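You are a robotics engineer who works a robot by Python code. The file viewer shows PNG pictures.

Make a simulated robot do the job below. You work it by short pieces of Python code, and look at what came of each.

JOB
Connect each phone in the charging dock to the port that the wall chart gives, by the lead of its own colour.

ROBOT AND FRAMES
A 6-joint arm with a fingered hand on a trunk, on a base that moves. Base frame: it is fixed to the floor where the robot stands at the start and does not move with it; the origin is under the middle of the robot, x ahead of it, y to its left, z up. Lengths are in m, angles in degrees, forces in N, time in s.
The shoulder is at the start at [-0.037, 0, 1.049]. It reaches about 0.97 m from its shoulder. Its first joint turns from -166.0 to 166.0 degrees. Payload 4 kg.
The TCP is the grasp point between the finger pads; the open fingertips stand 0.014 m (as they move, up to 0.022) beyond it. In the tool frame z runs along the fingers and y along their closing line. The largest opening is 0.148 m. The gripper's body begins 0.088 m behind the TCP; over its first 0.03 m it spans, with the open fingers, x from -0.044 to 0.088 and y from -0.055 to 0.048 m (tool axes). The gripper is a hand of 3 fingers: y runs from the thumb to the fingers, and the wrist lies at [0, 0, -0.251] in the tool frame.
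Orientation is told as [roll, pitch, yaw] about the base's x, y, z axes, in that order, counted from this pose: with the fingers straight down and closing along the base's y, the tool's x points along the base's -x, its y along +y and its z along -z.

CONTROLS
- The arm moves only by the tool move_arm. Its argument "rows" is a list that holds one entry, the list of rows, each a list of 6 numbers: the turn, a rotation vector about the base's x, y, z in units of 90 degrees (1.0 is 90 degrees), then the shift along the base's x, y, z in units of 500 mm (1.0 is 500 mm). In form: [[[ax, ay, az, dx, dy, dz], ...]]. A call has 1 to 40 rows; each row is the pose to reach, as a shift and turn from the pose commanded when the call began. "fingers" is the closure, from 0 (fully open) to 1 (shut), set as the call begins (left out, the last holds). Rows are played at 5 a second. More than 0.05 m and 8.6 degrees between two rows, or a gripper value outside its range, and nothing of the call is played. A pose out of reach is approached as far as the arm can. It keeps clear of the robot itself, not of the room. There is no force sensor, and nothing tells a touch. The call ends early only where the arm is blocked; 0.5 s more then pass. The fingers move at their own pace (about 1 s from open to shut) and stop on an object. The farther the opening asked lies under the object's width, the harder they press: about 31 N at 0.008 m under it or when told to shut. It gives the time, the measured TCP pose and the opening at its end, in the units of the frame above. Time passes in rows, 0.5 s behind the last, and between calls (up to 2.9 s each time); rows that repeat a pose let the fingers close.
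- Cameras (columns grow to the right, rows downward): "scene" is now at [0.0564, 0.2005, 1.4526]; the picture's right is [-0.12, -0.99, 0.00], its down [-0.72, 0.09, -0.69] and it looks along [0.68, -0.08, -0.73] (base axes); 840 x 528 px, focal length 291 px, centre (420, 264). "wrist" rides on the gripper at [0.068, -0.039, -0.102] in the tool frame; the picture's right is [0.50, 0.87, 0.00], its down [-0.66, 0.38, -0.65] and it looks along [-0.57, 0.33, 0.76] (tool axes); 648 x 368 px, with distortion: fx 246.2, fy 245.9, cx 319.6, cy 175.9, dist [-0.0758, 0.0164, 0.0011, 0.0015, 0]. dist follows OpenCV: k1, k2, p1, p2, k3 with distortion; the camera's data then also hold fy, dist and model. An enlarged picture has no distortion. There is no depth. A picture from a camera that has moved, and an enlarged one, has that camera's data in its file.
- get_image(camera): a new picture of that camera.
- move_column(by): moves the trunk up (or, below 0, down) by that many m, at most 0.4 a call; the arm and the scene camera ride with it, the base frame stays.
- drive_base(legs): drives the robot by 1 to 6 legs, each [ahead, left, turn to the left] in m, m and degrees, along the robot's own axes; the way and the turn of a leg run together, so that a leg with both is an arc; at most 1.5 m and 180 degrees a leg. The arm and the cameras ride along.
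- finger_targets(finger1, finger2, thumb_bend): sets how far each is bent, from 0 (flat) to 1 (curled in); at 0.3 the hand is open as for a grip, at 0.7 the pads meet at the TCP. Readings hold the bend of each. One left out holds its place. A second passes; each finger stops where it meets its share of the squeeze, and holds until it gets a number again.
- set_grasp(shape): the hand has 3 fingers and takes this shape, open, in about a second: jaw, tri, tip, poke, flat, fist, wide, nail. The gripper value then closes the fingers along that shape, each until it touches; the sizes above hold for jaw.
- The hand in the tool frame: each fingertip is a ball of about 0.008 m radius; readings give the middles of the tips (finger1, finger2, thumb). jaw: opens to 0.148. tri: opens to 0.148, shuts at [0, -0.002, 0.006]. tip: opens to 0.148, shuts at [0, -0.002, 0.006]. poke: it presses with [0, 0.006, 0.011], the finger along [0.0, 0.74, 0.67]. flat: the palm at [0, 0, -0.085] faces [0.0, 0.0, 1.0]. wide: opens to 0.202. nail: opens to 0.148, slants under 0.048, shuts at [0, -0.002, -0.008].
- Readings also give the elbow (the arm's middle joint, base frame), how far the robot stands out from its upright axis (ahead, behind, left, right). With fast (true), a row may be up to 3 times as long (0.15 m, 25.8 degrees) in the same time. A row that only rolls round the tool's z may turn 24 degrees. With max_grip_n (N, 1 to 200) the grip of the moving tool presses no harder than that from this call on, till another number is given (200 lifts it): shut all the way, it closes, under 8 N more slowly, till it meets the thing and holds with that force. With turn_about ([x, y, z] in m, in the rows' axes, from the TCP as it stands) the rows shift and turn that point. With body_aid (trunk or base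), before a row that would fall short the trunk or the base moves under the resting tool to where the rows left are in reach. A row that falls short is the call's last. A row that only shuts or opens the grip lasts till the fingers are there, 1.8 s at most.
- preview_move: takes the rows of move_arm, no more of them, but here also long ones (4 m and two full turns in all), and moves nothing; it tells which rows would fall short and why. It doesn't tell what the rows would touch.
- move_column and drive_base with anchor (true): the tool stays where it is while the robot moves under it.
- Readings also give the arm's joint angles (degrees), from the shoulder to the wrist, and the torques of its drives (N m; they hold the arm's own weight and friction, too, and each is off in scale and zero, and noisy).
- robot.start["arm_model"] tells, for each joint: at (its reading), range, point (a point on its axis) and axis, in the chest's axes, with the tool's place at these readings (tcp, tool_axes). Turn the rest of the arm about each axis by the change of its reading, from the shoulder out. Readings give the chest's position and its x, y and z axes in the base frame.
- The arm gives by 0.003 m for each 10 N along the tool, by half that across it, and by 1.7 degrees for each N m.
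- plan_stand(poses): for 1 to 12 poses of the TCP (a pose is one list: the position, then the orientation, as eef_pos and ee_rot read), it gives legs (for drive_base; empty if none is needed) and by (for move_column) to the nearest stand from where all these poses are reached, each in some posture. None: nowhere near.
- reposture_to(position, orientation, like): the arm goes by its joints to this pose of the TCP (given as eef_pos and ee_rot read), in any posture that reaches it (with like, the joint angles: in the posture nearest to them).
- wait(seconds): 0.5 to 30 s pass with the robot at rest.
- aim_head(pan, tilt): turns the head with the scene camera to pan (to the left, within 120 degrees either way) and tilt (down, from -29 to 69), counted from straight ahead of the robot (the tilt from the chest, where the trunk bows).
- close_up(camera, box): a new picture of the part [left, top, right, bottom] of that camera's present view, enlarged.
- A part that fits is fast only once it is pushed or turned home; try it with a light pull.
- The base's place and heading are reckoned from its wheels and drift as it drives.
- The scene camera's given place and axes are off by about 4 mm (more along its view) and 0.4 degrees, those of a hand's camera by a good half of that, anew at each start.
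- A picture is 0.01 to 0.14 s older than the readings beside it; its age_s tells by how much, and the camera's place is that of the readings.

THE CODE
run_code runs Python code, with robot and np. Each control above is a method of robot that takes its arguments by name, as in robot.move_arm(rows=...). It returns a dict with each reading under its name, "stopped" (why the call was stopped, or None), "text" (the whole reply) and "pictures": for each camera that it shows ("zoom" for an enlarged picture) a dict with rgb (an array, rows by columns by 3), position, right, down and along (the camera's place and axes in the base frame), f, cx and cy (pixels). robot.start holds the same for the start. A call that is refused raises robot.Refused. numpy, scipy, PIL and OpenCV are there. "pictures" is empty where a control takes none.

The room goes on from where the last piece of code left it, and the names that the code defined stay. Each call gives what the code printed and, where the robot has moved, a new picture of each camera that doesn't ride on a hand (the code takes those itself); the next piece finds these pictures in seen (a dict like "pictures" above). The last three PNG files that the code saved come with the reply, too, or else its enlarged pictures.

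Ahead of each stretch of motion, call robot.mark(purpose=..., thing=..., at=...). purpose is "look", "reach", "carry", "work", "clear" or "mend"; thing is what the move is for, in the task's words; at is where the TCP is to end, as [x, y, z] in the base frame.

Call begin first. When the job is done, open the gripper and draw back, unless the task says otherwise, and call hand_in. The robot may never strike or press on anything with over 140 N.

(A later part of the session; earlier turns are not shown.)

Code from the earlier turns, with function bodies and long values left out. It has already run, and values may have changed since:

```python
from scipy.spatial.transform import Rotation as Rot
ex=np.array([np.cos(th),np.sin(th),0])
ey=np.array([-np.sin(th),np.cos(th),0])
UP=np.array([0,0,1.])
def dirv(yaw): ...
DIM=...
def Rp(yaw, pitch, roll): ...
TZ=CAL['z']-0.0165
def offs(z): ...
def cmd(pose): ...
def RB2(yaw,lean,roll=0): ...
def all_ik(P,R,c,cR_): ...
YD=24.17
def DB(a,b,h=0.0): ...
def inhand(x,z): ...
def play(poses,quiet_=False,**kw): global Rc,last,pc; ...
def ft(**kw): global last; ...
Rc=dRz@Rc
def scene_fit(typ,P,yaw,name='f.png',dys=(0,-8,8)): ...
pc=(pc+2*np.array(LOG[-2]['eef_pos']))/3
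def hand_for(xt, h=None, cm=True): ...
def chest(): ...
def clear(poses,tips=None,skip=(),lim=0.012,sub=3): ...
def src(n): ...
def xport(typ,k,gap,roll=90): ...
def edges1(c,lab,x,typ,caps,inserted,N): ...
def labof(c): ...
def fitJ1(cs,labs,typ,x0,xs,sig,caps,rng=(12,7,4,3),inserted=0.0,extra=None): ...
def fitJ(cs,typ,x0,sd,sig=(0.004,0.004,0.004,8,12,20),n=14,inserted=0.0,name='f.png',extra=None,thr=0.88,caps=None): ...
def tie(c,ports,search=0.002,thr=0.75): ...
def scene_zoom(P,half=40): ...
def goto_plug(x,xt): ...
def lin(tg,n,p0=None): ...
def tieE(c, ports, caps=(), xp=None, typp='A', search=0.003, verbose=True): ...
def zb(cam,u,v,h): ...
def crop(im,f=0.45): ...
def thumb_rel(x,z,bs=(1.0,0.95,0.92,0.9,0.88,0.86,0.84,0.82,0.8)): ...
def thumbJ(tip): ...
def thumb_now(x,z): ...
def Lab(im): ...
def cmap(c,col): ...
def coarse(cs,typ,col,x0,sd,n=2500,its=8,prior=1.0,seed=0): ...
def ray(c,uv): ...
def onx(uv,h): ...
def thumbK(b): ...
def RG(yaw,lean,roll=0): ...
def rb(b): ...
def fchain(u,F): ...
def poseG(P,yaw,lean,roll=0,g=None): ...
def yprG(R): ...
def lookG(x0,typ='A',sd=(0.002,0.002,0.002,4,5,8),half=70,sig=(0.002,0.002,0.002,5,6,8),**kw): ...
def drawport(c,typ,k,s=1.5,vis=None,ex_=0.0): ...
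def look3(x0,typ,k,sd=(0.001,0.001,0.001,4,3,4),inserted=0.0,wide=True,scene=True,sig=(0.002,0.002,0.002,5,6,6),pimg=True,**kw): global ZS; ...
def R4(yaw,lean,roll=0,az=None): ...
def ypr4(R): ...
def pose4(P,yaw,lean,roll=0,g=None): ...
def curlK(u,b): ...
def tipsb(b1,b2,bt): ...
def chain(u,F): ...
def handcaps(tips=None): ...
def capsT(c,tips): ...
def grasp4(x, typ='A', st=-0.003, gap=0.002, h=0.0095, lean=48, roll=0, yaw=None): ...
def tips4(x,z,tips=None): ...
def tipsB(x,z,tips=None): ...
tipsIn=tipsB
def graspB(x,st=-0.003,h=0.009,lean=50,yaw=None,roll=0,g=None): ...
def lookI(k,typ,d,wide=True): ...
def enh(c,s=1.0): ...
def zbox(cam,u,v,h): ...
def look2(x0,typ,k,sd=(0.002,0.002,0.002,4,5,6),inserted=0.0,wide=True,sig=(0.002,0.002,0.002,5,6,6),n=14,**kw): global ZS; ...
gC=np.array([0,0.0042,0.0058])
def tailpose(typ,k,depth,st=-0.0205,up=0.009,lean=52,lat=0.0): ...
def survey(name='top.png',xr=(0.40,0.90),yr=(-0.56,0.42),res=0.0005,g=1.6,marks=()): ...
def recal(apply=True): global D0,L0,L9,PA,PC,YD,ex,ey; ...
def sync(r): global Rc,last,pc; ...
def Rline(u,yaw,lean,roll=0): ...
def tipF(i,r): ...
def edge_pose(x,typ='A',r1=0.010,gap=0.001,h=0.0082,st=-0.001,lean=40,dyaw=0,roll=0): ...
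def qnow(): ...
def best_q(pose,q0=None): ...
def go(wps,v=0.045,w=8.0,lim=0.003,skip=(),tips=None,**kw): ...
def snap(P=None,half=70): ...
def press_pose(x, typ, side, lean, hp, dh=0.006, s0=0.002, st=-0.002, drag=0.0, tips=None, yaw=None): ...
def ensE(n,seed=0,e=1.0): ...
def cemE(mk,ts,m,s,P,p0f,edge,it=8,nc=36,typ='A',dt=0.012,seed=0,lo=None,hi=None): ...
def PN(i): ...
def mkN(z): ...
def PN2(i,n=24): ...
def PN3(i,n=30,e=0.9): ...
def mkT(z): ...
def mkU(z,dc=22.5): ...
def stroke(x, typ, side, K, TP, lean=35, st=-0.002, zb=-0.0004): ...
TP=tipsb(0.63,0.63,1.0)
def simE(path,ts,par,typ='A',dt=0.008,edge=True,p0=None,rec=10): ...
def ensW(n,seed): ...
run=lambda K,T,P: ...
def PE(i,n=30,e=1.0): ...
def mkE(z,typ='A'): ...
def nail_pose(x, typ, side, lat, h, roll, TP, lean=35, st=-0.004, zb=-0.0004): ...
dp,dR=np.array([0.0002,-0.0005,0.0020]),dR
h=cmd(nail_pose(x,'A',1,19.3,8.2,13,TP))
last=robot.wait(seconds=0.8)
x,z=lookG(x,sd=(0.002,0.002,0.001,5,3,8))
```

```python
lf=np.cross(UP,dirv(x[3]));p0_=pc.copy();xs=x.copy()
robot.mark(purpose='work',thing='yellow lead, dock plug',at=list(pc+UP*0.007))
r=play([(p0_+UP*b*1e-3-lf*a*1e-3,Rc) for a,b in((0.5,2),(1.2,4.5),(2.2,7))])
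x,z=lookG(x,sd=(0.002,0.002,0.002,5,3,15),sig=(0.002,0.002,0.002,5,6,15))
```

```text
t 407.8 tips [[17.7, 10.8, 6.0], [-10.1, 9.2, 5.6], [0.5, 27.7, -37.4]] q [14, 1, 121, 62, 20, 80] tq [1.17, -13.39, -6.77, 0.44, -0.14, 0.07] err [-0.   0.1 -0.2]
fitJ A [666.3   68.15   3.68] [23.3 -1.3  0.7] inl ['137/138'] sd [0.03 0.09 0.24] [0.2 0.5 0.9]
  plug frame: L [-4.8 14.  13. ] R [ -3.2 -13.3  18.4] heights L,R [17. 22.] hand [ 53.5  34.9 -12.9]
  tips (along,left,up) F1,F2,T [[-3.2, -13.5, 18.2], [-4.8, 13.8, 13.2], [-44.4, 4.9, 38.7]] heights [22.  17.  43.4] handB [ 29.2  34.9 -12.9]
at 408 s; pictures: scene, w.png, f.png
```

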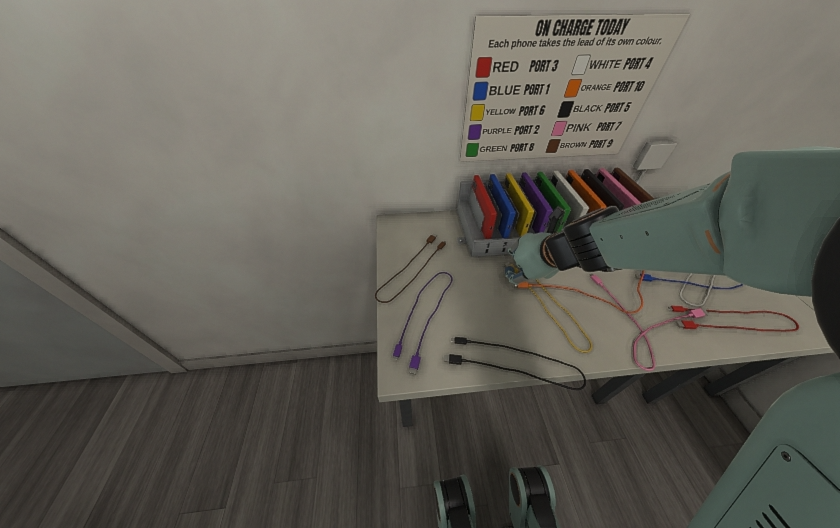

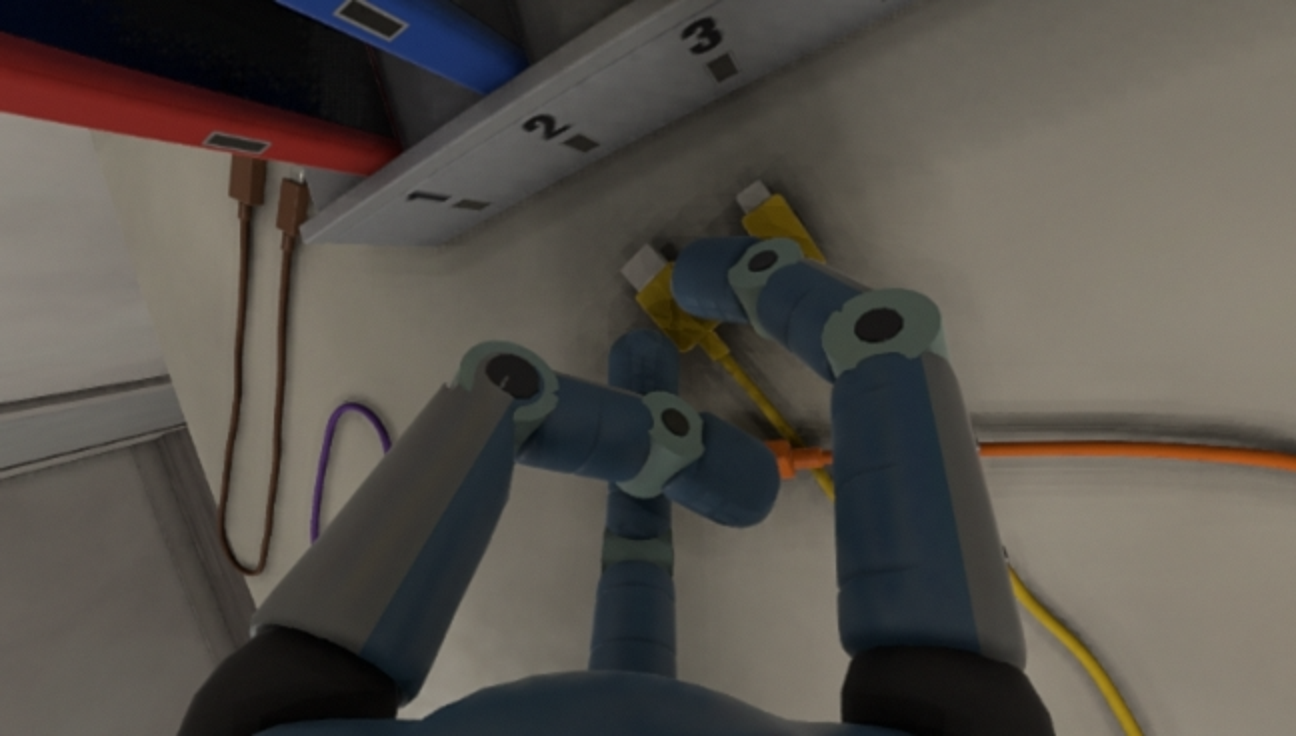

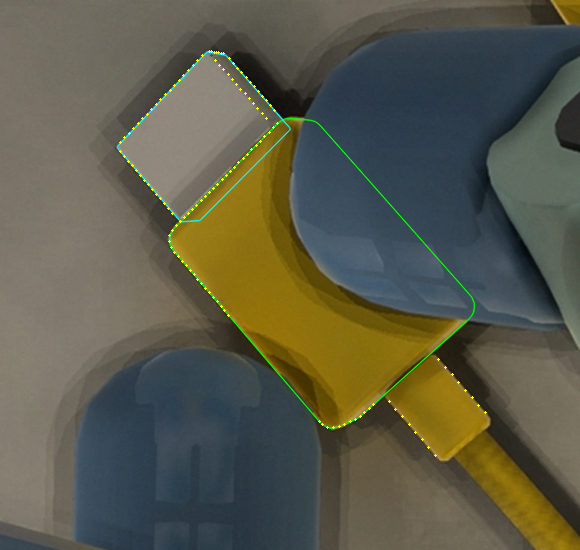

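```python
lf=np.cross(UP,dirv(x[3]));p0_=pc.copy();xs=x.copy()
robot.mark(purpose='look',thing='yellow lead, dock plug',at=list(pc-UP*0.002-lf*0.003))
r=play([(p0_+UP*b*1e-3-lf*a*1e-3,Rc) for a,b in((-4.5,0),(-4.5,-2.2),(-1,-2.2),(2,-2.2),(3,-2.2))])
x0=x.copy();x0[:3]-=lf*0.004
x,z=lookG(x0,sd=(0.003,0.003,0.001,8,3,8));print('moved',np.round(Rp(xs[3],0,0).T@(x[:3]-xs[:3])*1e3,1))
```

```text
t 409.2 tips [[17.7, 10.8, 6.0], [-10.1, 9.2, 5.6], [0.5, 27.7, -37.4]] q [15, 1, 121, 62, 20, 79] tq [1.16, -14.63, -6.78, 0.38, -0.14, 0.13] err [-0.5  0.1 -2.2]
fitJ A [666.85  66.29   3.69] [21.8 -1.5  1. ] inl ['134/137'] sd [0.03 0.09 0.25] [0.2 0.6 0.8]
  plug frame: L [-4.4 13.8 10.1] R [ -2.1 -13.4  15.6] heights L,R [14.1 19.1] hand [ 53.5  34.9 -12.9]
  tips (along,left,up) F1,F2,T [[-2.1, -13.6, 15.4], [-4.4, 13.7, 10.3], [-43.9, 3.8, 35.7]] heights [19.1 14.1 40.5] handB [ 29.2  34.9 -12.9]
moved [-0.2 -1.9  0. ]
at 409 s; pictures: scene, w.png, f.png
```

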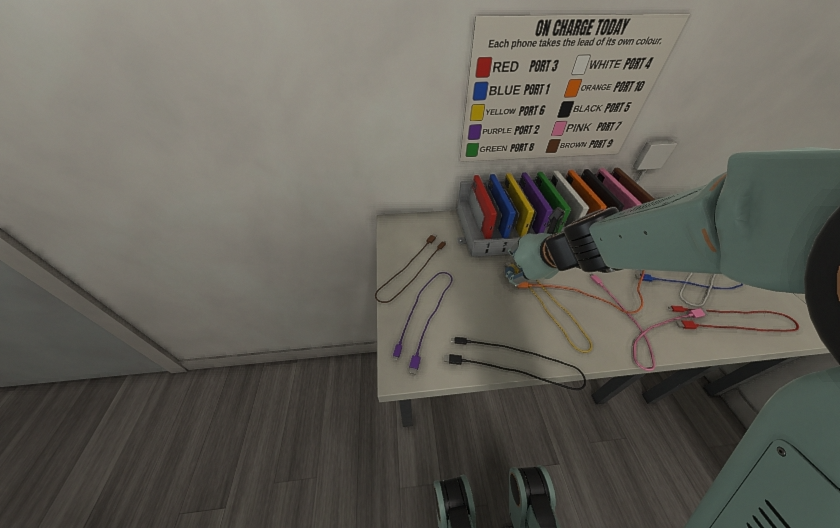

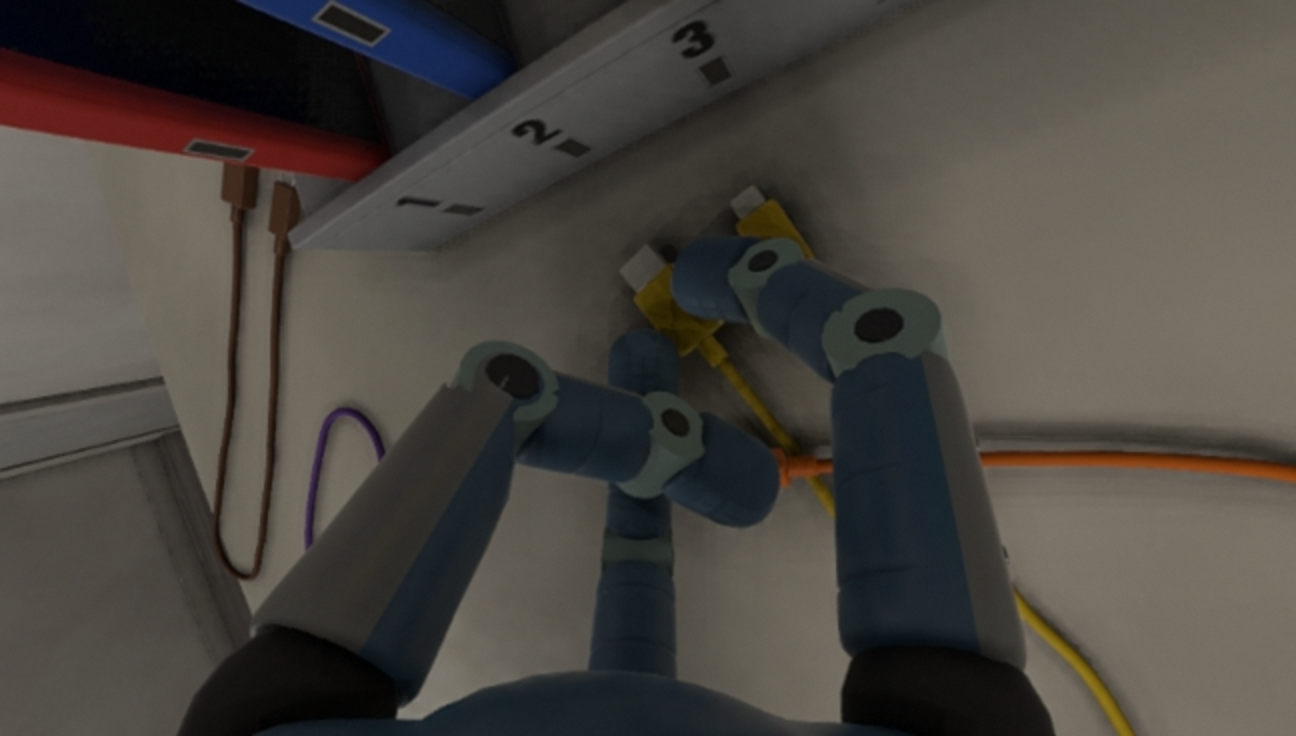

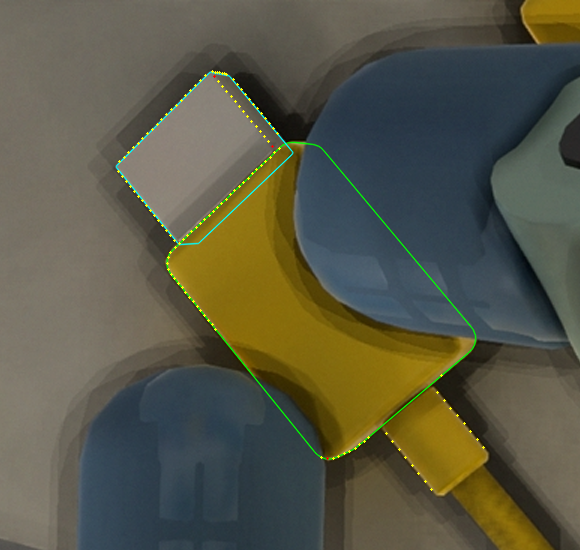

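```python
import inspect,re
SRC_E='''
def simE(path,ts,par,typ='A',dt=0.008,edge=True,p0=None,rec=10):
    n=len(par);D=DIM[typ];mu,mut,rr,ko,ki,kz,e_x,e_z,e_d,RB,kc,tq,gam,dth,cv,rol=par.T
    a=D['W']*500-rr+1j*(D['T']*500-rr)
    def nom(t):
        i=min(np.searchsorted(ts,t,side='right')-1,len(ts)-2);f=min(1,(t-ts[i])/(ts[i+1]-ts[i]));v=path[:,i]*(1-f)+path[:,i+1]*f
        u=np.exp(1j*np.radians(v[:,2]));R=v[:,0]+e_x+1j*(v[:,1]+e_z);return np.stack([R-u*(v[:,3]+e_d)+u*(RB-8)*(-0.7+0.33j),R+u*(RB-8)*(0.7+0.33j)],1),u
    B,u0=nom(0);p=p0+1j*D['T']*500;th=np.zeros(n);v=np.zeros((n,7));out=[]
    def box(q):
        c=np.clip(q.real,-a.real,a.real)+1j*np.clip(q.imag,-a.imag,a.imag);d=q-c;L=abs(d);ins=L<1e-6
        dx=abs(q.real)-a.real;dz=abs(q.imag)-a.imag;nn=np.where(ins,np.where(dx>dz,np.sign(q.real),1j*np.sign(q.imag)),d/(L+1e-12));return nn,np.where(ins,np.maximum(dx,dz),L)-rr
    def tab(q):
        if not edge: return 1j+0*q,q.imag
        c=np.maximum(q.real,0)+1j*np.minimum(q.imag,0);d=q-c;L=abs(d);ins=L<1e-6
        return np.where(ins,np.where(-q.real>q.imag,-1,1j),d/(L+1e-12)),np.where(ins,np.maximum(-q.real,q.imag),L)
    dot=lambda x,y:(x*np.conj(y)).real
    ns=int(ts[-1]/dt+0.5)
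    for it in range(ns):
        Nm,u=nom((it+1)*dt);wh=np.angle(u/u0)/dt;u0=u;e=np.exp(1j*th);C=[]
        def add(nr,gap,pt,onp,fj,sg,mu_,k_):
            Jn=np.zeros((n,7));Jt=np.zeros((n,7));t_=1j*nr;bt=np.zeros(n);bn=np.zeros(n)
            for J,d in((Jn,nr),(Jt,t_)):
                if onp: J[:,0]=d.real;J[:,1]=d.imag;J[:,2]=dot(1j*(pt-p),d)
                if fj is not None: J[:,3+2*fj]=sg*d.real;J[:,4+2*fj]=sg*d.imag
            if fj is not None: w_=1j*(pt-B[:,fj])*wh*sg;bt=dot(w_,t_);bn=dot(w_,nr)
            C.append((Jn,Jt,bn,bt,gap,mu_,k_))
        for cc in(a,-a,np.conj(a),-np.conj(a)):
            q=p+e*cc;nr,L=tab(q);add(nr,L-rr,q-nr*rr,1,None,0,mut,2*kc)
        if edge: nn,L=box((0-p)/e);add(-nn*e,L,0*p,1,None,0,mut,2*kc)
        for j in(0,1):
            q=B[:,j];nn,L=box((q-p)/e);add(-nn*e,L-RB,q-nn*e*RB,1,j,-1,mu,kc)
            nr,L=tab(q);add(nr,L-RB,q-nr*RB,0,j,1,mu,2*kc)
        Jn,Jt,bn,bt,gap,m_,k_=[np.stack(c,1) for c in zip(*C)]
        A0=np.zeros((n,7,7));b0=np.zeros((n,7));A0[:,0,0]=A0[:,1,1]=8e-4;A0[:,2,2]=0.02+dth;b0[:,1]=-0.06;b0[:,2]=tq
        for j in(0,1):
            uj=u*np.exp(1j*np.radians(gam)*(1-2*j));df=(Nm[:,j]-B[:,j])/uj;kx=np.where(df.real*(1-2*j)>0,ko,ki);F=(kx*df.real+1j*kz*df.imag)*uj;b0[:,3+2*j]=F.real;b0[:,4+2*j]=F.imag
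            for w_,k2 in((uj,kx),(1j*uj,kz)):
                ww=np.stack([w_.real,w_.imag],1);A0[:,3+2*j:5+2*j,3+2*j:5+2*j]+=ww[:,:,None]*ww[:,None]*(k2*dt+0.02)[:,None,None]
        for _ in range(4):
            vn=np.einsum('ncj,nj->nc',Jn,v)+bn;vt=np.einsum('ncj,nj->nc',Jt,v)+bt;N=np.maximum(-k_*(gap+dt*vn),0);act=N>0
            ct=np.minimum((cv/kc)[:,None]*k_,m_*N/(abs(vt)+1e-3))*act;kn=k_*act
            A=A0+(Jn*(kn*dt)[...,None]).transpose(0,2,1)@Jn+(Jt*ct[...,None]).transpose(0,2,1)@Jt
            b=b0-np.einsum('ncj,nc->nj',Jn,kn*(gap+dt*bn))-np.einsum('ncj,nc->nj',Jt,ct*bt)
            Nf=N[:,-4]+N[:,-2];cr_=np.minimum(cv*rol**2,rol*Nf/(abs(v[:,2]-wh)+1e-3));A[:,2,2]+=cr_;b[:,2]+=cr_*wh
            v=np.linalg.solve(A,b[...,None])[...,0]
        p=p+(v[:,0]+1j*v[:,1])*dt;th=th+v[:,2]*dt;B=B+(v[:,3::2]+1j*v[:,4::2])*dt
        if (it+1)%max(1,ns//rec)==0 or it==ns-1:
            qL,qR=((B-p[:,None])/np.exp(1j*th)[:,None]).T;df=B[:,1]-Nm[:,1];out.append(np.c_[np.full(n,(it+1)*dt),p.real,p.imag,-np.degrees(th),qL.real,qL.imag,qR.real,qR.imag,df.real,df.imag,N[:,-4],N[:,-3]])
    return np.array(out)
'''
exec(SRC_E)
NM='mu mut r ko ki kz ex ez ed RB kc tq gam dth cv rol'.split()
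def ensW(n,seed):
    g=np.random.default_rng(seed);X=g.uniform([0.3,0.15,0,1.0,0.15,0.8,-0.7,-0.9,-0.7,8,3,-0.3,10,0,0.2,0],[1.4,1.2,1,4,0.9,3,0.7,0.9,0.7,10.5,9,0.3,32,1.0,1.0,8],(n,16));X[:,2]=np.where(X[:,2]>0.5,1.5,0.3);X[:,15]*=g.random(n)<0.5;X[:,13]*=g.random(n)<0.4;return X
PW=ensW(6000,1)
O3=run([[6.5,19.3,8.6,30],[6.5,15.2,8.6,30],[6.5,15.2,8.6,30],[12.7,15.2,8.6,30],[12.7,15.2,8.6,30]],[0,0.25,0.4,0.85,1.5],PW)
e3=O3[-1];print((abs(e3[:,3])<3).mean(),(abs(e3[:,1])<0.9).mean(),(e3[:,8]<-2).mean());ok3=(abs(e3[:,3])<3)&(abs(e3[:,1])<1.0)&(e3[:,8]<-2);print(ok3.sum())
for nm,c in zip(NM,PW[ok3].T): print(nm,np.round(np.percentile(c,[5,25,50,75,95]),2) if len(c) else '')
print(np.round(np.percentile(e3[:,[1,3,8]],[5,25,50,75,95],axis=0),1))
```

```text
0.27 0.2435 0.031
0
mu 
mut 
r 
ko 
ki 
kz 
ex 
ez 
ed 
RB 
kc 
tq 
gam 
dth 
cv 
rol 
[[-0.  -0.  -1.6]
 [ 1.1  1.3 -0.4]
 [ 2.9 26.1 -0. ]
 [ 3.6 32.5 -0. ]
 [ 4.9 37.5  0.1]]
at 409 s; pictures: none, as the robot has not moved
```

```python
xA=x.copy()
xC=scene_fit('C',DB(0.672,0.036,0.003),YD+15)
print(np.round([xC[:3]@ex*1e3,xC[:3]@ey*1e3,xC[3]-YD],1),np.round(Rp(xA[3],0,0).T@(xC[:3]-xA[:3])*1e3,1))
im=survey(xr=(0.34,0.94),yr=(-0.80,0.46),res=0.0007)
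```

```text
fit C [0.5897 0.3072 0.8024] [22.1  0.1 -0. ] inl 14/102 sc -52 sd [0.57 0.28 0.3 ] [1.6 1.  1. ] | others [(-58, 0), (-62, 0)]
[663.9  37.   -2.2] [-13.7 -26.1  -0.5]
at 409 s; pictures: f.png, top.png
```

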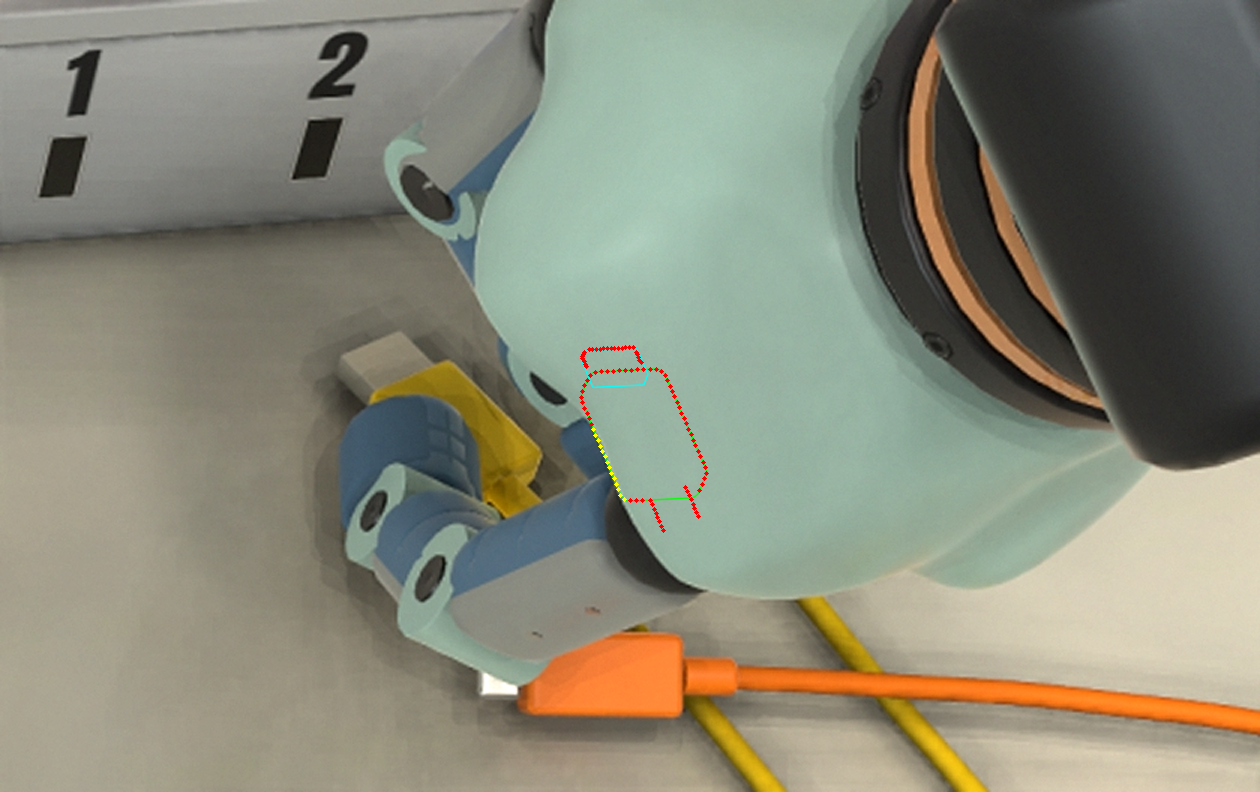

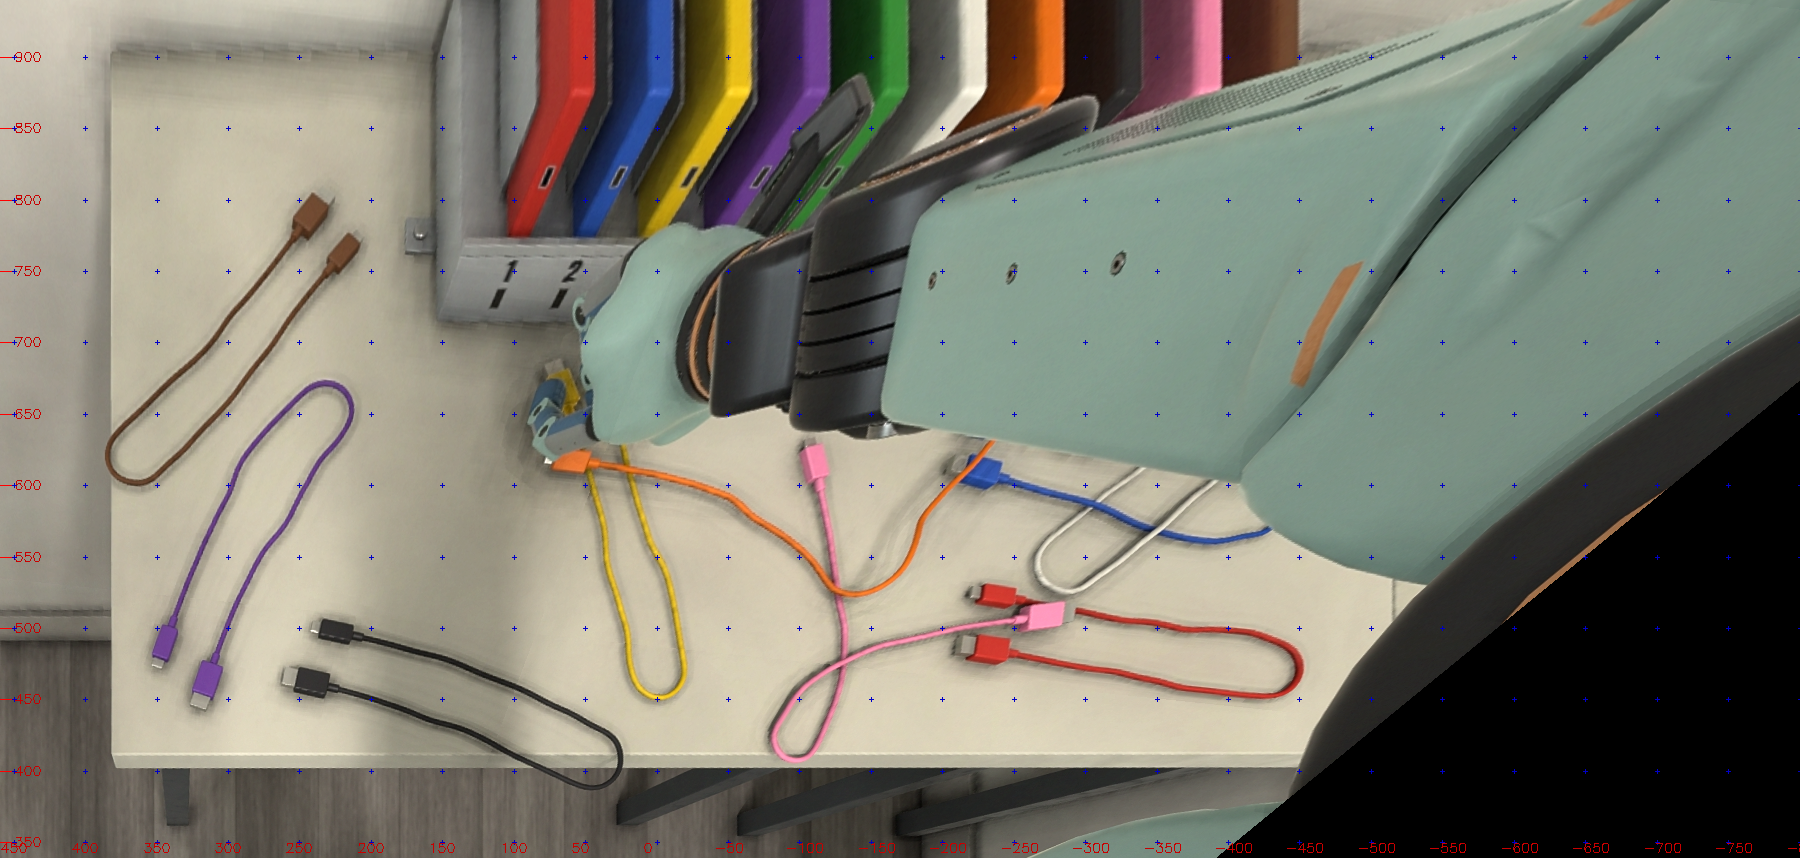

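```python
TP=tipsb(0.63,0.63,1.0);gm=(TP[0]+TP[1])/2
def hp_(a,b,hd,lean,roll,h=0.009):
    R=RB2(YD+hd,lean,roll);return DB(a,b,h)-R@gm,R
def qs(pose):
    o=[np.round(q).astype(int).tolist() for q in all_ik(pose[0],pose[1],*chest()) if abs(q[3])<162 and abs(q[5])<170];return o
for a,b,hd,sd_ in((0.72,0.378,15,1),(0.62,0.378,12,1),(0.414,-0.1,105,1),(0.414,-0.25,105,1),(0.414,-0.1,-105,-1),(0.414,-0.3,-105,-1),(0.5,0.378,165,-1)):
    print('---',a,b,hd)
    for lean in(25,38,52):
        print(lean,[qs(hp_(a,b,hd,lean,-sd_*r_)) for r_ in(0,28)])
for lean in (35,40,45,50):
    R=RB2(YD,lean,0);c=xport('A',6,-0.009)[:3];print(lean,end=' ');clear([(c-ex*0.001-R@gC,R)],tipsb(0.68,0.68,1),sub=1,lim=0.02)
```

```text
--- 0.72 0.378 15
25 [[[-26, 20, 89, -17, 35, -158]], [[-37, 27, 84, -54, 55, -135], [-37, 27, 84, 126, -55, 45]]]
38 [[[-27, 15, 102, -45, 17, -131], [-27, 15, 103, 135, -17, 49]], [[-38, 22, 98, -75, 44, -114], [-37, 22, 98, 105, -44, 66]]]
52 [[[-27, 14, 114, -131, 18, -45], [-27, 14, 114, 49, -18, 135]], [[-37, 19, 110, -107, 41, -84], [-37, 19, 110, 73, -41, 96]]]
--- 0.62 0.378 12
25 [[[-32, 8, 109, -31, 31, -138], [-32, 8, 109, 149, -31, 43]], [[-45, 18, 101, -57, 58, -119], [-45, 18, 101, 123, -58, 61]]]
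38 [[[-35, 5, 120, -73, 21, -95], [-35, 5, 120, 107, -21, 85]], [[-46, 15, 113, -77, 51, -101], [-46, 15, 113, 103, -51, 79]]]
52 [[[-37, 6, 130, -125, 30, -42], [-37, 6, 130, 55, -30, 138]], [[-47, 14, 124, -103, 52, -76], [-47, 13, 124, 77, -52, 104]]]
--- 0.414 -0.1 105
25 [[[51, 10, 110, 21, 76, 14], [51, 10, 110, -159, -76, -166]], [[65, 10, 120, 43, 75, -21], [65, 10, 120, -137, -75, 159]]]
38 [[[53, 19, 102, 23, 88, 11], [53, 19, 102, -157, -88, -169]], [[64, 19, 111, 39, 87, -19], [64, 19, 111, -141, -87, 161]]]
52 [[[54, 28, 95, 25, 101, 10], [54, 28, 95, -155, -101, -170]], [[62, 28, 102, 36, 100, -18], [62, 28, 102, -144, -99, 162]]]
--- 0.414 -0.25 105
25 [[[61, 28, 83, 17, 87, 8]], [[72, 29, 91, 39, 86, -19], [72, 29, 91, -141, -86, 161]]]
38 [[[62, 38, 71, 19, 103, 8]], [[70, 38, 79, 36, 101, -16], [70, 38, 79, -144, -101, 164]]]
52 [[], []]
--- 0.414 -0.1 -105
25 [[[27, -7, 130, -27, 43, -81], [27, -7, 130, 153, -43, 99]], []]
38 [[[17, -5, 133, -47, 50, -56], [17, -5, 133, 133, -50, 124]], []]
52 [[[8, 0, 134, -61, 61, -37], [8, 0, 134, 119, -61, 143]], []]
--- 0.414 -0.3 -105
25 [[[52, 11, 109, -16, 38, -113]], [[61, 4, 127, -112, -10, -9]]]
38 [[[45, 10, 115, -44, 35, -83], [45, 10, 115, 136, -35, 98]], [[53, 4, 132, 52, -10, -167], [53, 4, 132, -127, 10, 12]]]
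52 [[[38, 11, 121, -73, 42, -51], [38, 11, 121, 107, -41, 129]], [[43, 7, 135, -116, 32, 9]]]
--- 0.5 0.378 165
25 [[[-27, 16, 95, 11, 75, 39]], [[-35, 30, 77, -3, 98, 60]]]
38 [[[-23, 23, 88, 18, 87, 34]], [[-31, 35, 71, 6, 106, 57]]]
52 [[[-20, 31, 80, 24, 100, 31], [-20, 31, 80, -156, -100, -149]], [[-26, 41, 66, 15, 114, 57]]]
35 clearance {'table': (np.float64(7.5), 'F1tip', 0), 'dock': (np.float64(5.7), 'F1tip', 0), 'ph6': (np.float64(6.2), 'Tp', 0)}
40 clearance {'table': (np.float64(7.4), 'F1tip', 0), 'dock': (np.float64(5.6), 'F1tip', 0), 'ph6': (np.float64(11.0), 'Tp', 0)}
45 clearance {'table': (np.float64(7.3), 'F1tip', 0), 'dock': (np.float64(5.5), 'F1tip', 0), 'ph6': (np.float64(12.3), 'F2tip', 0)}
50 clearance {'table': (np.float64(7.0), 'F1d', 0), 'dock': (np.float64(5.4), 'F1tip', 0), 'ph6': (np.float64(12.2), 'F2tip', 0)}
at 409 s; pictures: none, as the robot has not moved
```

```python
def side_pose(x,lat,h,lean,TP,st=-0.003,roll=0,zb=-0.0004):
    # middle of the two tips at lateral lat (mm, left +), height h (mm)
    R=Rline(TP[0]-TP[1],x[3],lean,roll);a=dirv(x[3]);P=x[:3]+a*st+np.cross(UP,a)*lat*1e-3;P[2]=TZ+h*1e-3+zb
    return P-R@((TP[0]+TP[1])/2),R
x=xA.copy();x[2]=TZ+0.0039;x[4:]=0;xs=x.copy()
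r=ft(finger1=0.63,finger2=0.63);TP=tipsb(0.63,0.63,1.0)
S_=[cmd(side_pose(x,*a,35,TP,roll=b)) for a,b in(((2,15),-7),((2,12.8),-2),((7,12),0),((11,10.5),0),((10,9.8),0))]
robot.mark(purpose='reach',thing='yellow lead, dock plug',at=list(S_[-1][0]))
r=play(S_,max_grip_n=4)
x0=x.copy();x0[:3]+=np.cross(UP,dirv(x[3]))*0.008;x0[3]+=7
x,z=lookG(x0,sd=(0.003,0.003,0.001,8,2,2));tipsIn(x,z,TP)
```

```text
t 410.1 bend [0.63, 0.63, 1.0] tips [[17.7, 10.8, 6.0], [-18.0, 10.0, 5.1], [-0.7, 28.2, -38.9]] 
Traceback (most recent call last):
  File "code342", line 9, in <module>
    r=play(S_,max_grip_n=4)
  File "code101", line 11, in play
    r=robot.move_arm(rows=[rows_of(ch)],**kw)
Refused: row 1 steps farther than a row can; nothing moved
at 410 s; pictures: scene
```

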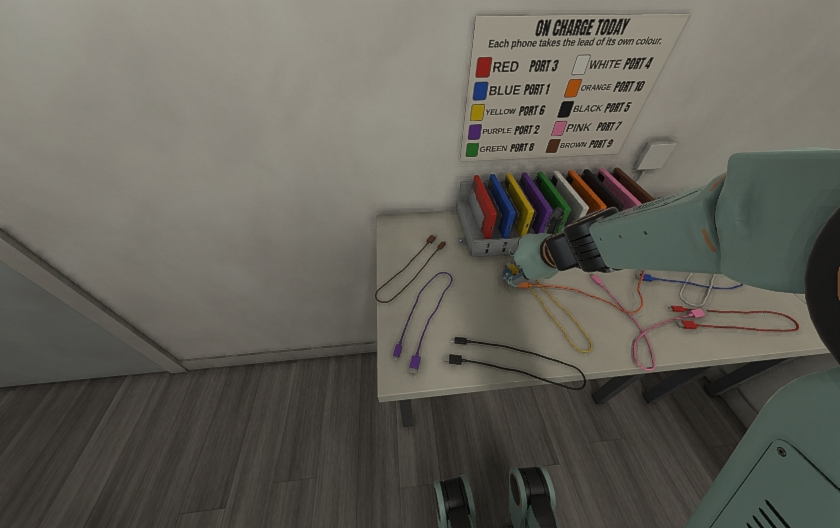

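```python
def dense(ps,w=8.0,v=0.045):
    out=[];a=(pc,Rc)
    for b in ps:
        n=int(np.ceil(max(np.degrees(Rot.from_matrix(b[1]@a[1].T).magnitude())/w,np.linalg.norm(b[0]-a[0])/v,1e-6)));out+=lin(b,n,a);a=b
    return out
r=play(dense(S_),max_grip_n=4)
x0=x.copy();x0[:3]+=np.cross(UP,dirv(x[3]))*0.008;x0[3]+=7
x,z=lookG(x0,sd=(0.003,0.003,0.001,8,2,2));tipsIn(x,z,TP)
```

```text
t 411.6 tips [[17.7, 10.8, 6.0], [-18.0, 10.0, 5.1], [0.2, 29.2, -39.4]] q [17, 4, 118, 59, 29, 94] tq [1.93, -14.58, -7.21, 0.47, 0.09, 0.05] err [-1.5 -0.4  0.2]
fitJ A [663.14  73.89   3.38] [30.5 -0.8  0.8] inl ['168/172'] sd [0.05 0.11 0.18] [0.2 0.4 0.6]
  plug frame: L [ 0.6 19.7  6.8] R [ -4.9 -15.6   6. ] heights L,R [10.4  9.2] hand [46.3 35.1  0. ]
  tips (along,left,up) F1,F2,T [[-4.9, -15.6, 5.8], [0.6, 19.6, 7.1], [-43.3, 7.8, 31.8]] heights [ 9.2 10.4 35.8] handB [21.9 35.1  0. ]
  tips (along,left,up) F1,F2,T [[-4.8, -16.1, 6.1], [0.6, 19.8, 6.2], [-42.0, 7.8, 31.8]] heights [ 9.6  9.6 35.7] handB [21.9 35.1  0. ]
at 412 s; pictures: scene, w.png, f.png
```

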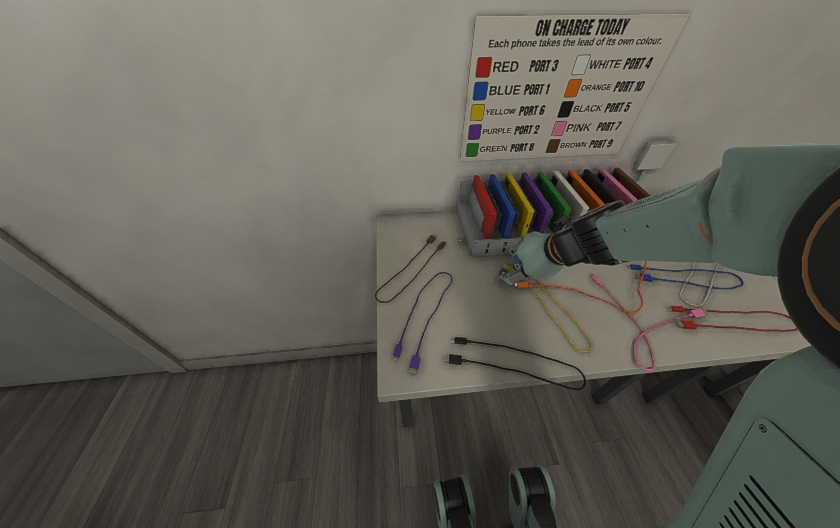

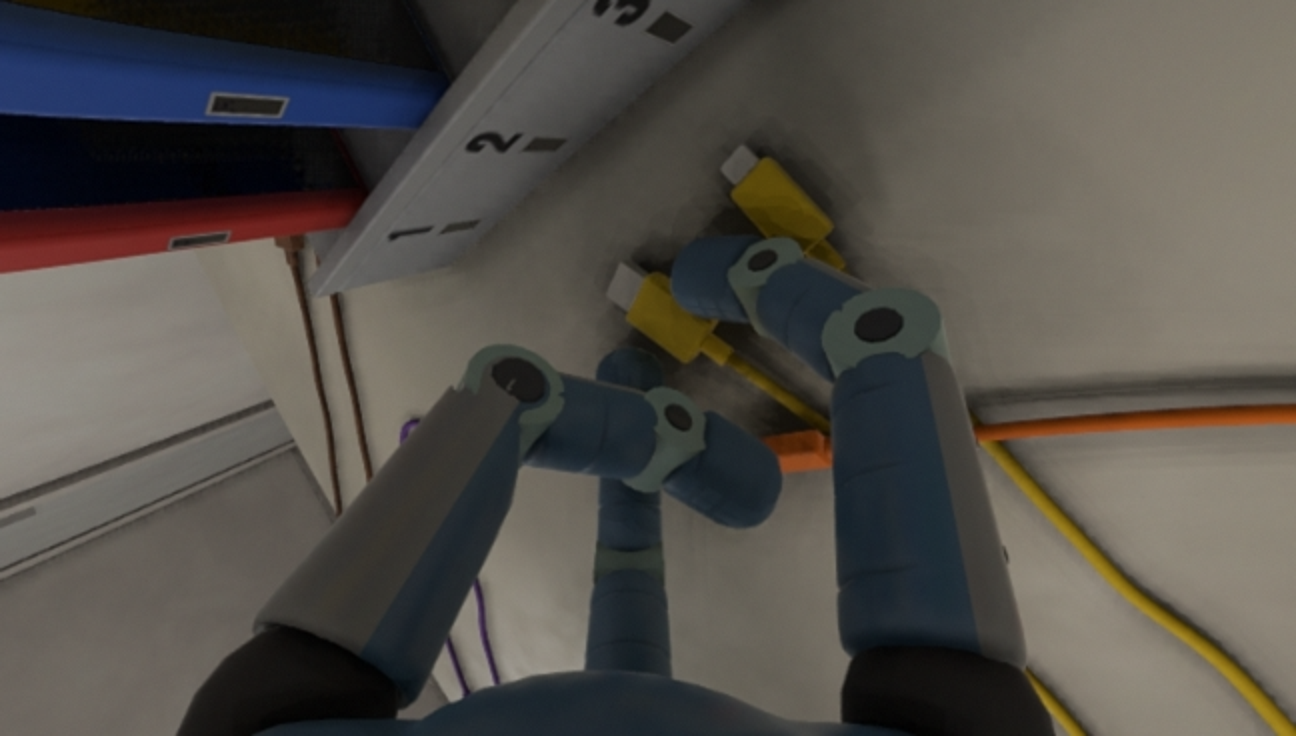

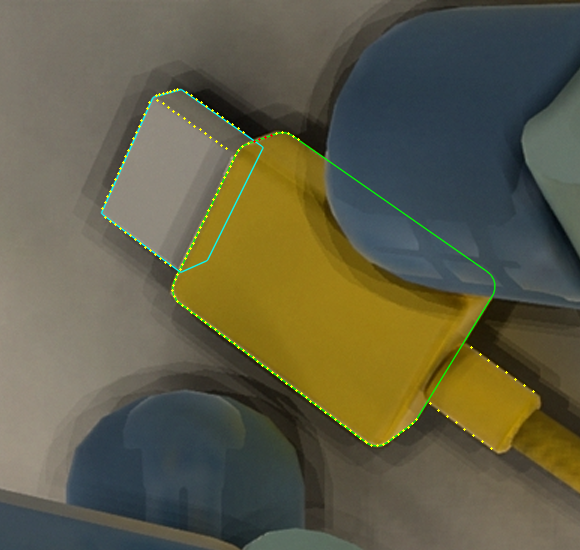

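```python
dp,dR=offs(z)
h=cmd(side_pose(x,0,9.0,35,TP,st=-0.005,zb=-0.0004))
robot.mark(purpose='reach',thing='yellow lead, dock plug',at=list(h[0]))
r=play(dense([h]))
r=ft(finger1=0.68,finger2=0.68)
r=play([(pc-UP*0.0012,Rc)])
x,z=lookG(x,sd=(0.002,0.002,0.001,4,2,2))
```

```text
t 412.5 tips [[18.4, 10.2, 6.3], [-18.0, 10.0, 5.1], [0.7, 28.8, -38.2]] q [20, 6, 115, 59, 36, 86] tq [1.61, -14.67, -6.52, 0.3, 0.11, 0.16] err [-0.2  0.   0.6]
t 413.7 bend [0.65, 0.64, 1.0] tips [[14.8, 8.2, 6.3], [-15.5, 8.9, 6.3], [0.7, 28.8, -38.2]] 
t 414.4 tips [[12.2, 7.8, 6.4], [-15.5, 8.9, 6.3], [0.7, 28.8, -38.2]] q [20, 6, 115, 59, 36, 86] tq [1.46, -13.75, -6.27, 0.31, 0.03, 0.14] err [-1.2  0.6  0.4]
fitJ A [663.11  75.7    3.36] [33.3 -0.7  0.6] inl ['133/138'] sd [0.07 0.13 0.21] [0.2 0.4 0.6]
  plug frame: L [-3.6 14.   5. ] R [ -4.  -13.7   5.8] heights L,R [8.5 9.1] hand [54.7 35.1  0. ]
  tips (along,left,up) F1,F2,T [[-4.0, -13.8, 5.7], [-3.6, 13.9, 5.1], [-46.5, -0.1, 29.6]] heights [ 9.1  8.5 33.5] handB [30.4 35.1  0. ]
at 414 s; pictures: scene, w.png, f.png
```

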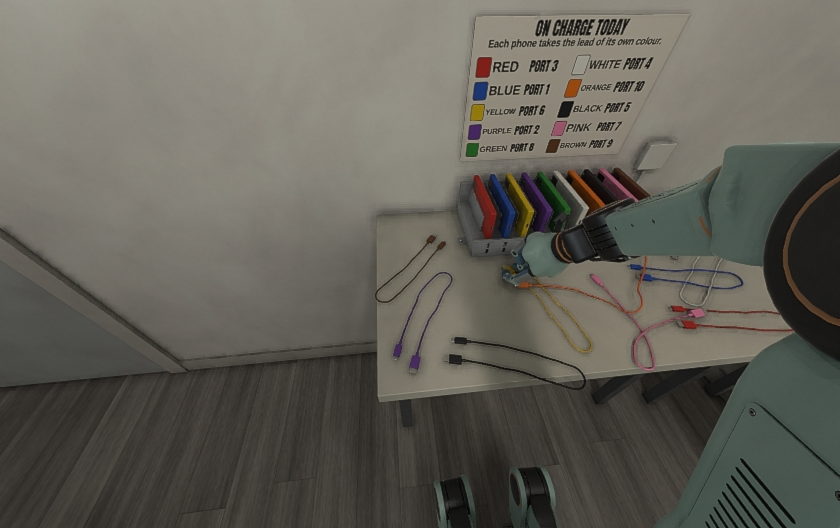

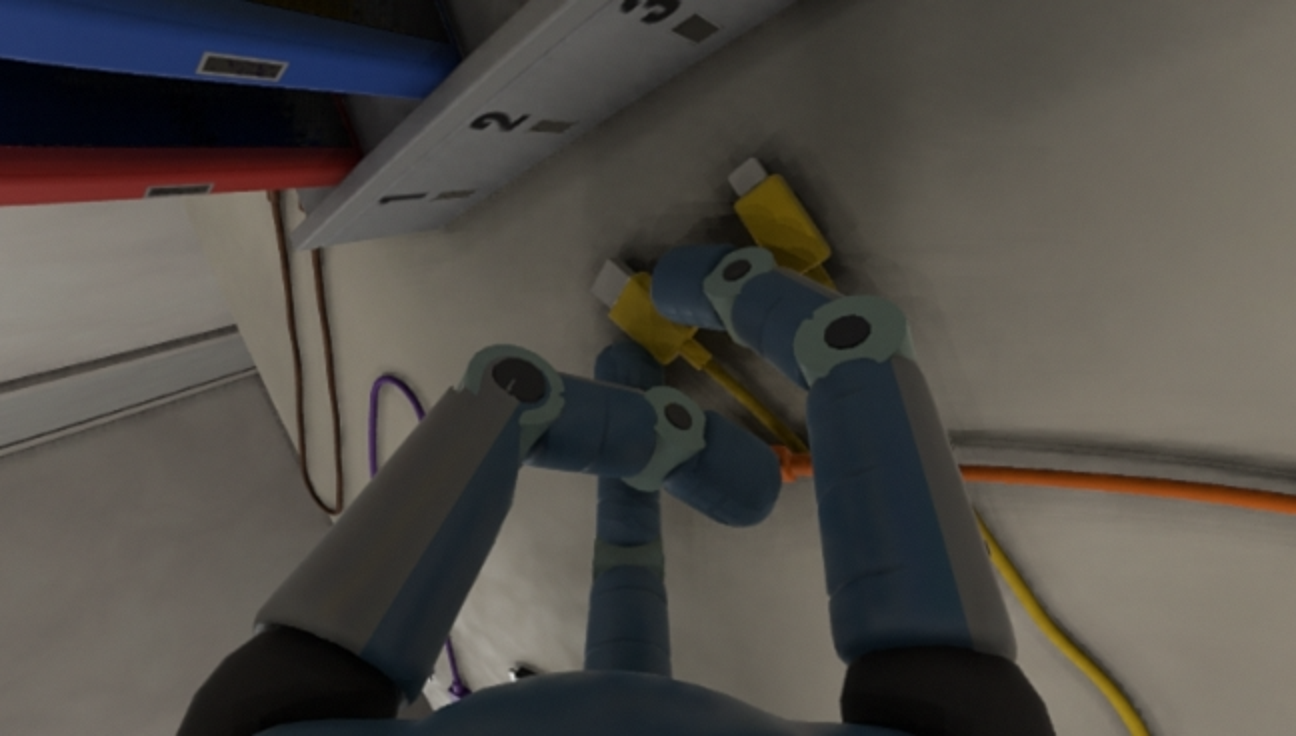

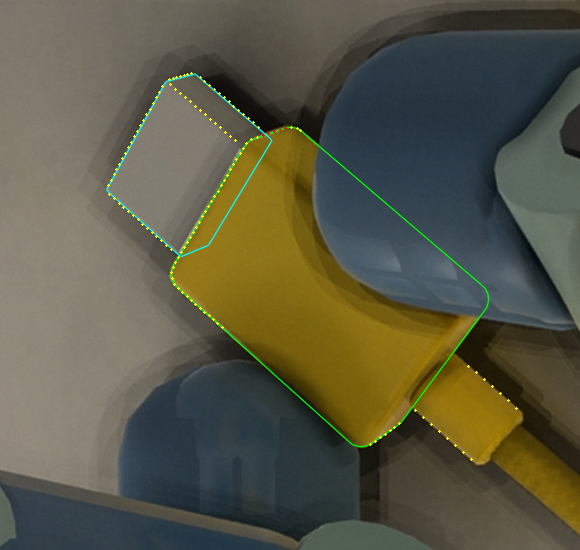

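```python
r=play([(pc-UP*0.0014,Rc)])
x,z=lookG(x,sd=(0.002,0.002,0.001,4,2,2));HI=inhand(x,z);dp,dR=offs(z);print(np.round(dp*1e3,1))
dp=np.array([0.0003,-0.0004,0.0018])
def xf(a,b,hd,h=0.0039,roll=0,pitch=0): return np.r_[DB(a,b,h),YD+hd,pitch,roll]
w1=hand_for(np.r_[x[:2],TZ+0.009,x[3],0,0]);w2=hand_for(xf(0.668,0.125,62,0.010))
robot.mark(purpose='carry',thing='yellow lead, dock plug',at=list(w2[0]))
r=go([w1,w2],v=0.035)
x0=xf(0.668,0.125,62,0.008)
x,z=lookG(x0,sd=(0.002,0.002,0.003,4,8,5))
```

```text
t 415.1 tips [[13.2, 7.5, 7.3], [-15.6, 7.8, 6.0], [0.7, 28.8, -38.2]] q [20, 6, 115, 59, 36, 85] tq [1.32, -12.79, -5.11, 0.18, 0.11, 0.11] err [-1.  -0.5  0.5]
fitJ A [663.06  75.68   3.42] [33.1 -0.7  0.7] inl ['136/141'] sd [0.07 0.12 0.19] [0.2 0.4 0.6]
  plug frame: L [-3.4 13.7  5.4] R [ -3.9 -15.1   4.8] heights L,R [9.  8.1] hand [54.6 35.1 -0. ]
  tips (along,left,up) F1,F2,T [[-3.9, -15.2, 4.7], [-3.4, 13.7, 5.6], [-47.1, -0.5, 29.1]] heights [ 8.1  9.  33.1] handB [30.3 35.1 -0. ]
[-0.   0.2  0.2]
rows 8 way [[20, 6, 115, 59, 36, 86], [20, 5, 115, 60, 36, 85], [18, 12, 104, 51, 53, 71]] J2min 5 J3max 115
clearance {'table': (np.float64(2.7), 'F1tip', 0), 'ph3': (np.float64(1.5), 'cam', 6), 'ph2': (np.float64(-3.1), 'cam', 7)}
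Traceback (most recent call last):
  File "code345", line 7, in <module>
    r=go([w1,w2],v=0.035)
  File "code295", line 23, in go
    if bad: raise RuntimeError('clearance '+str(bad))
            ^^^^^^^^^^^^^^^^^^^^^^^^^^^^^^^^^^^^^^^^^
RuntimeError: clearance {'ph3': (np.float64(0.0014879167514398502), np.str_('cam'), 6), 'ph2': (np.float64(-0.003133394806173865), np.str_('cam'), 7)}
at 415 s; pictures: scene, w.png, f.png
```

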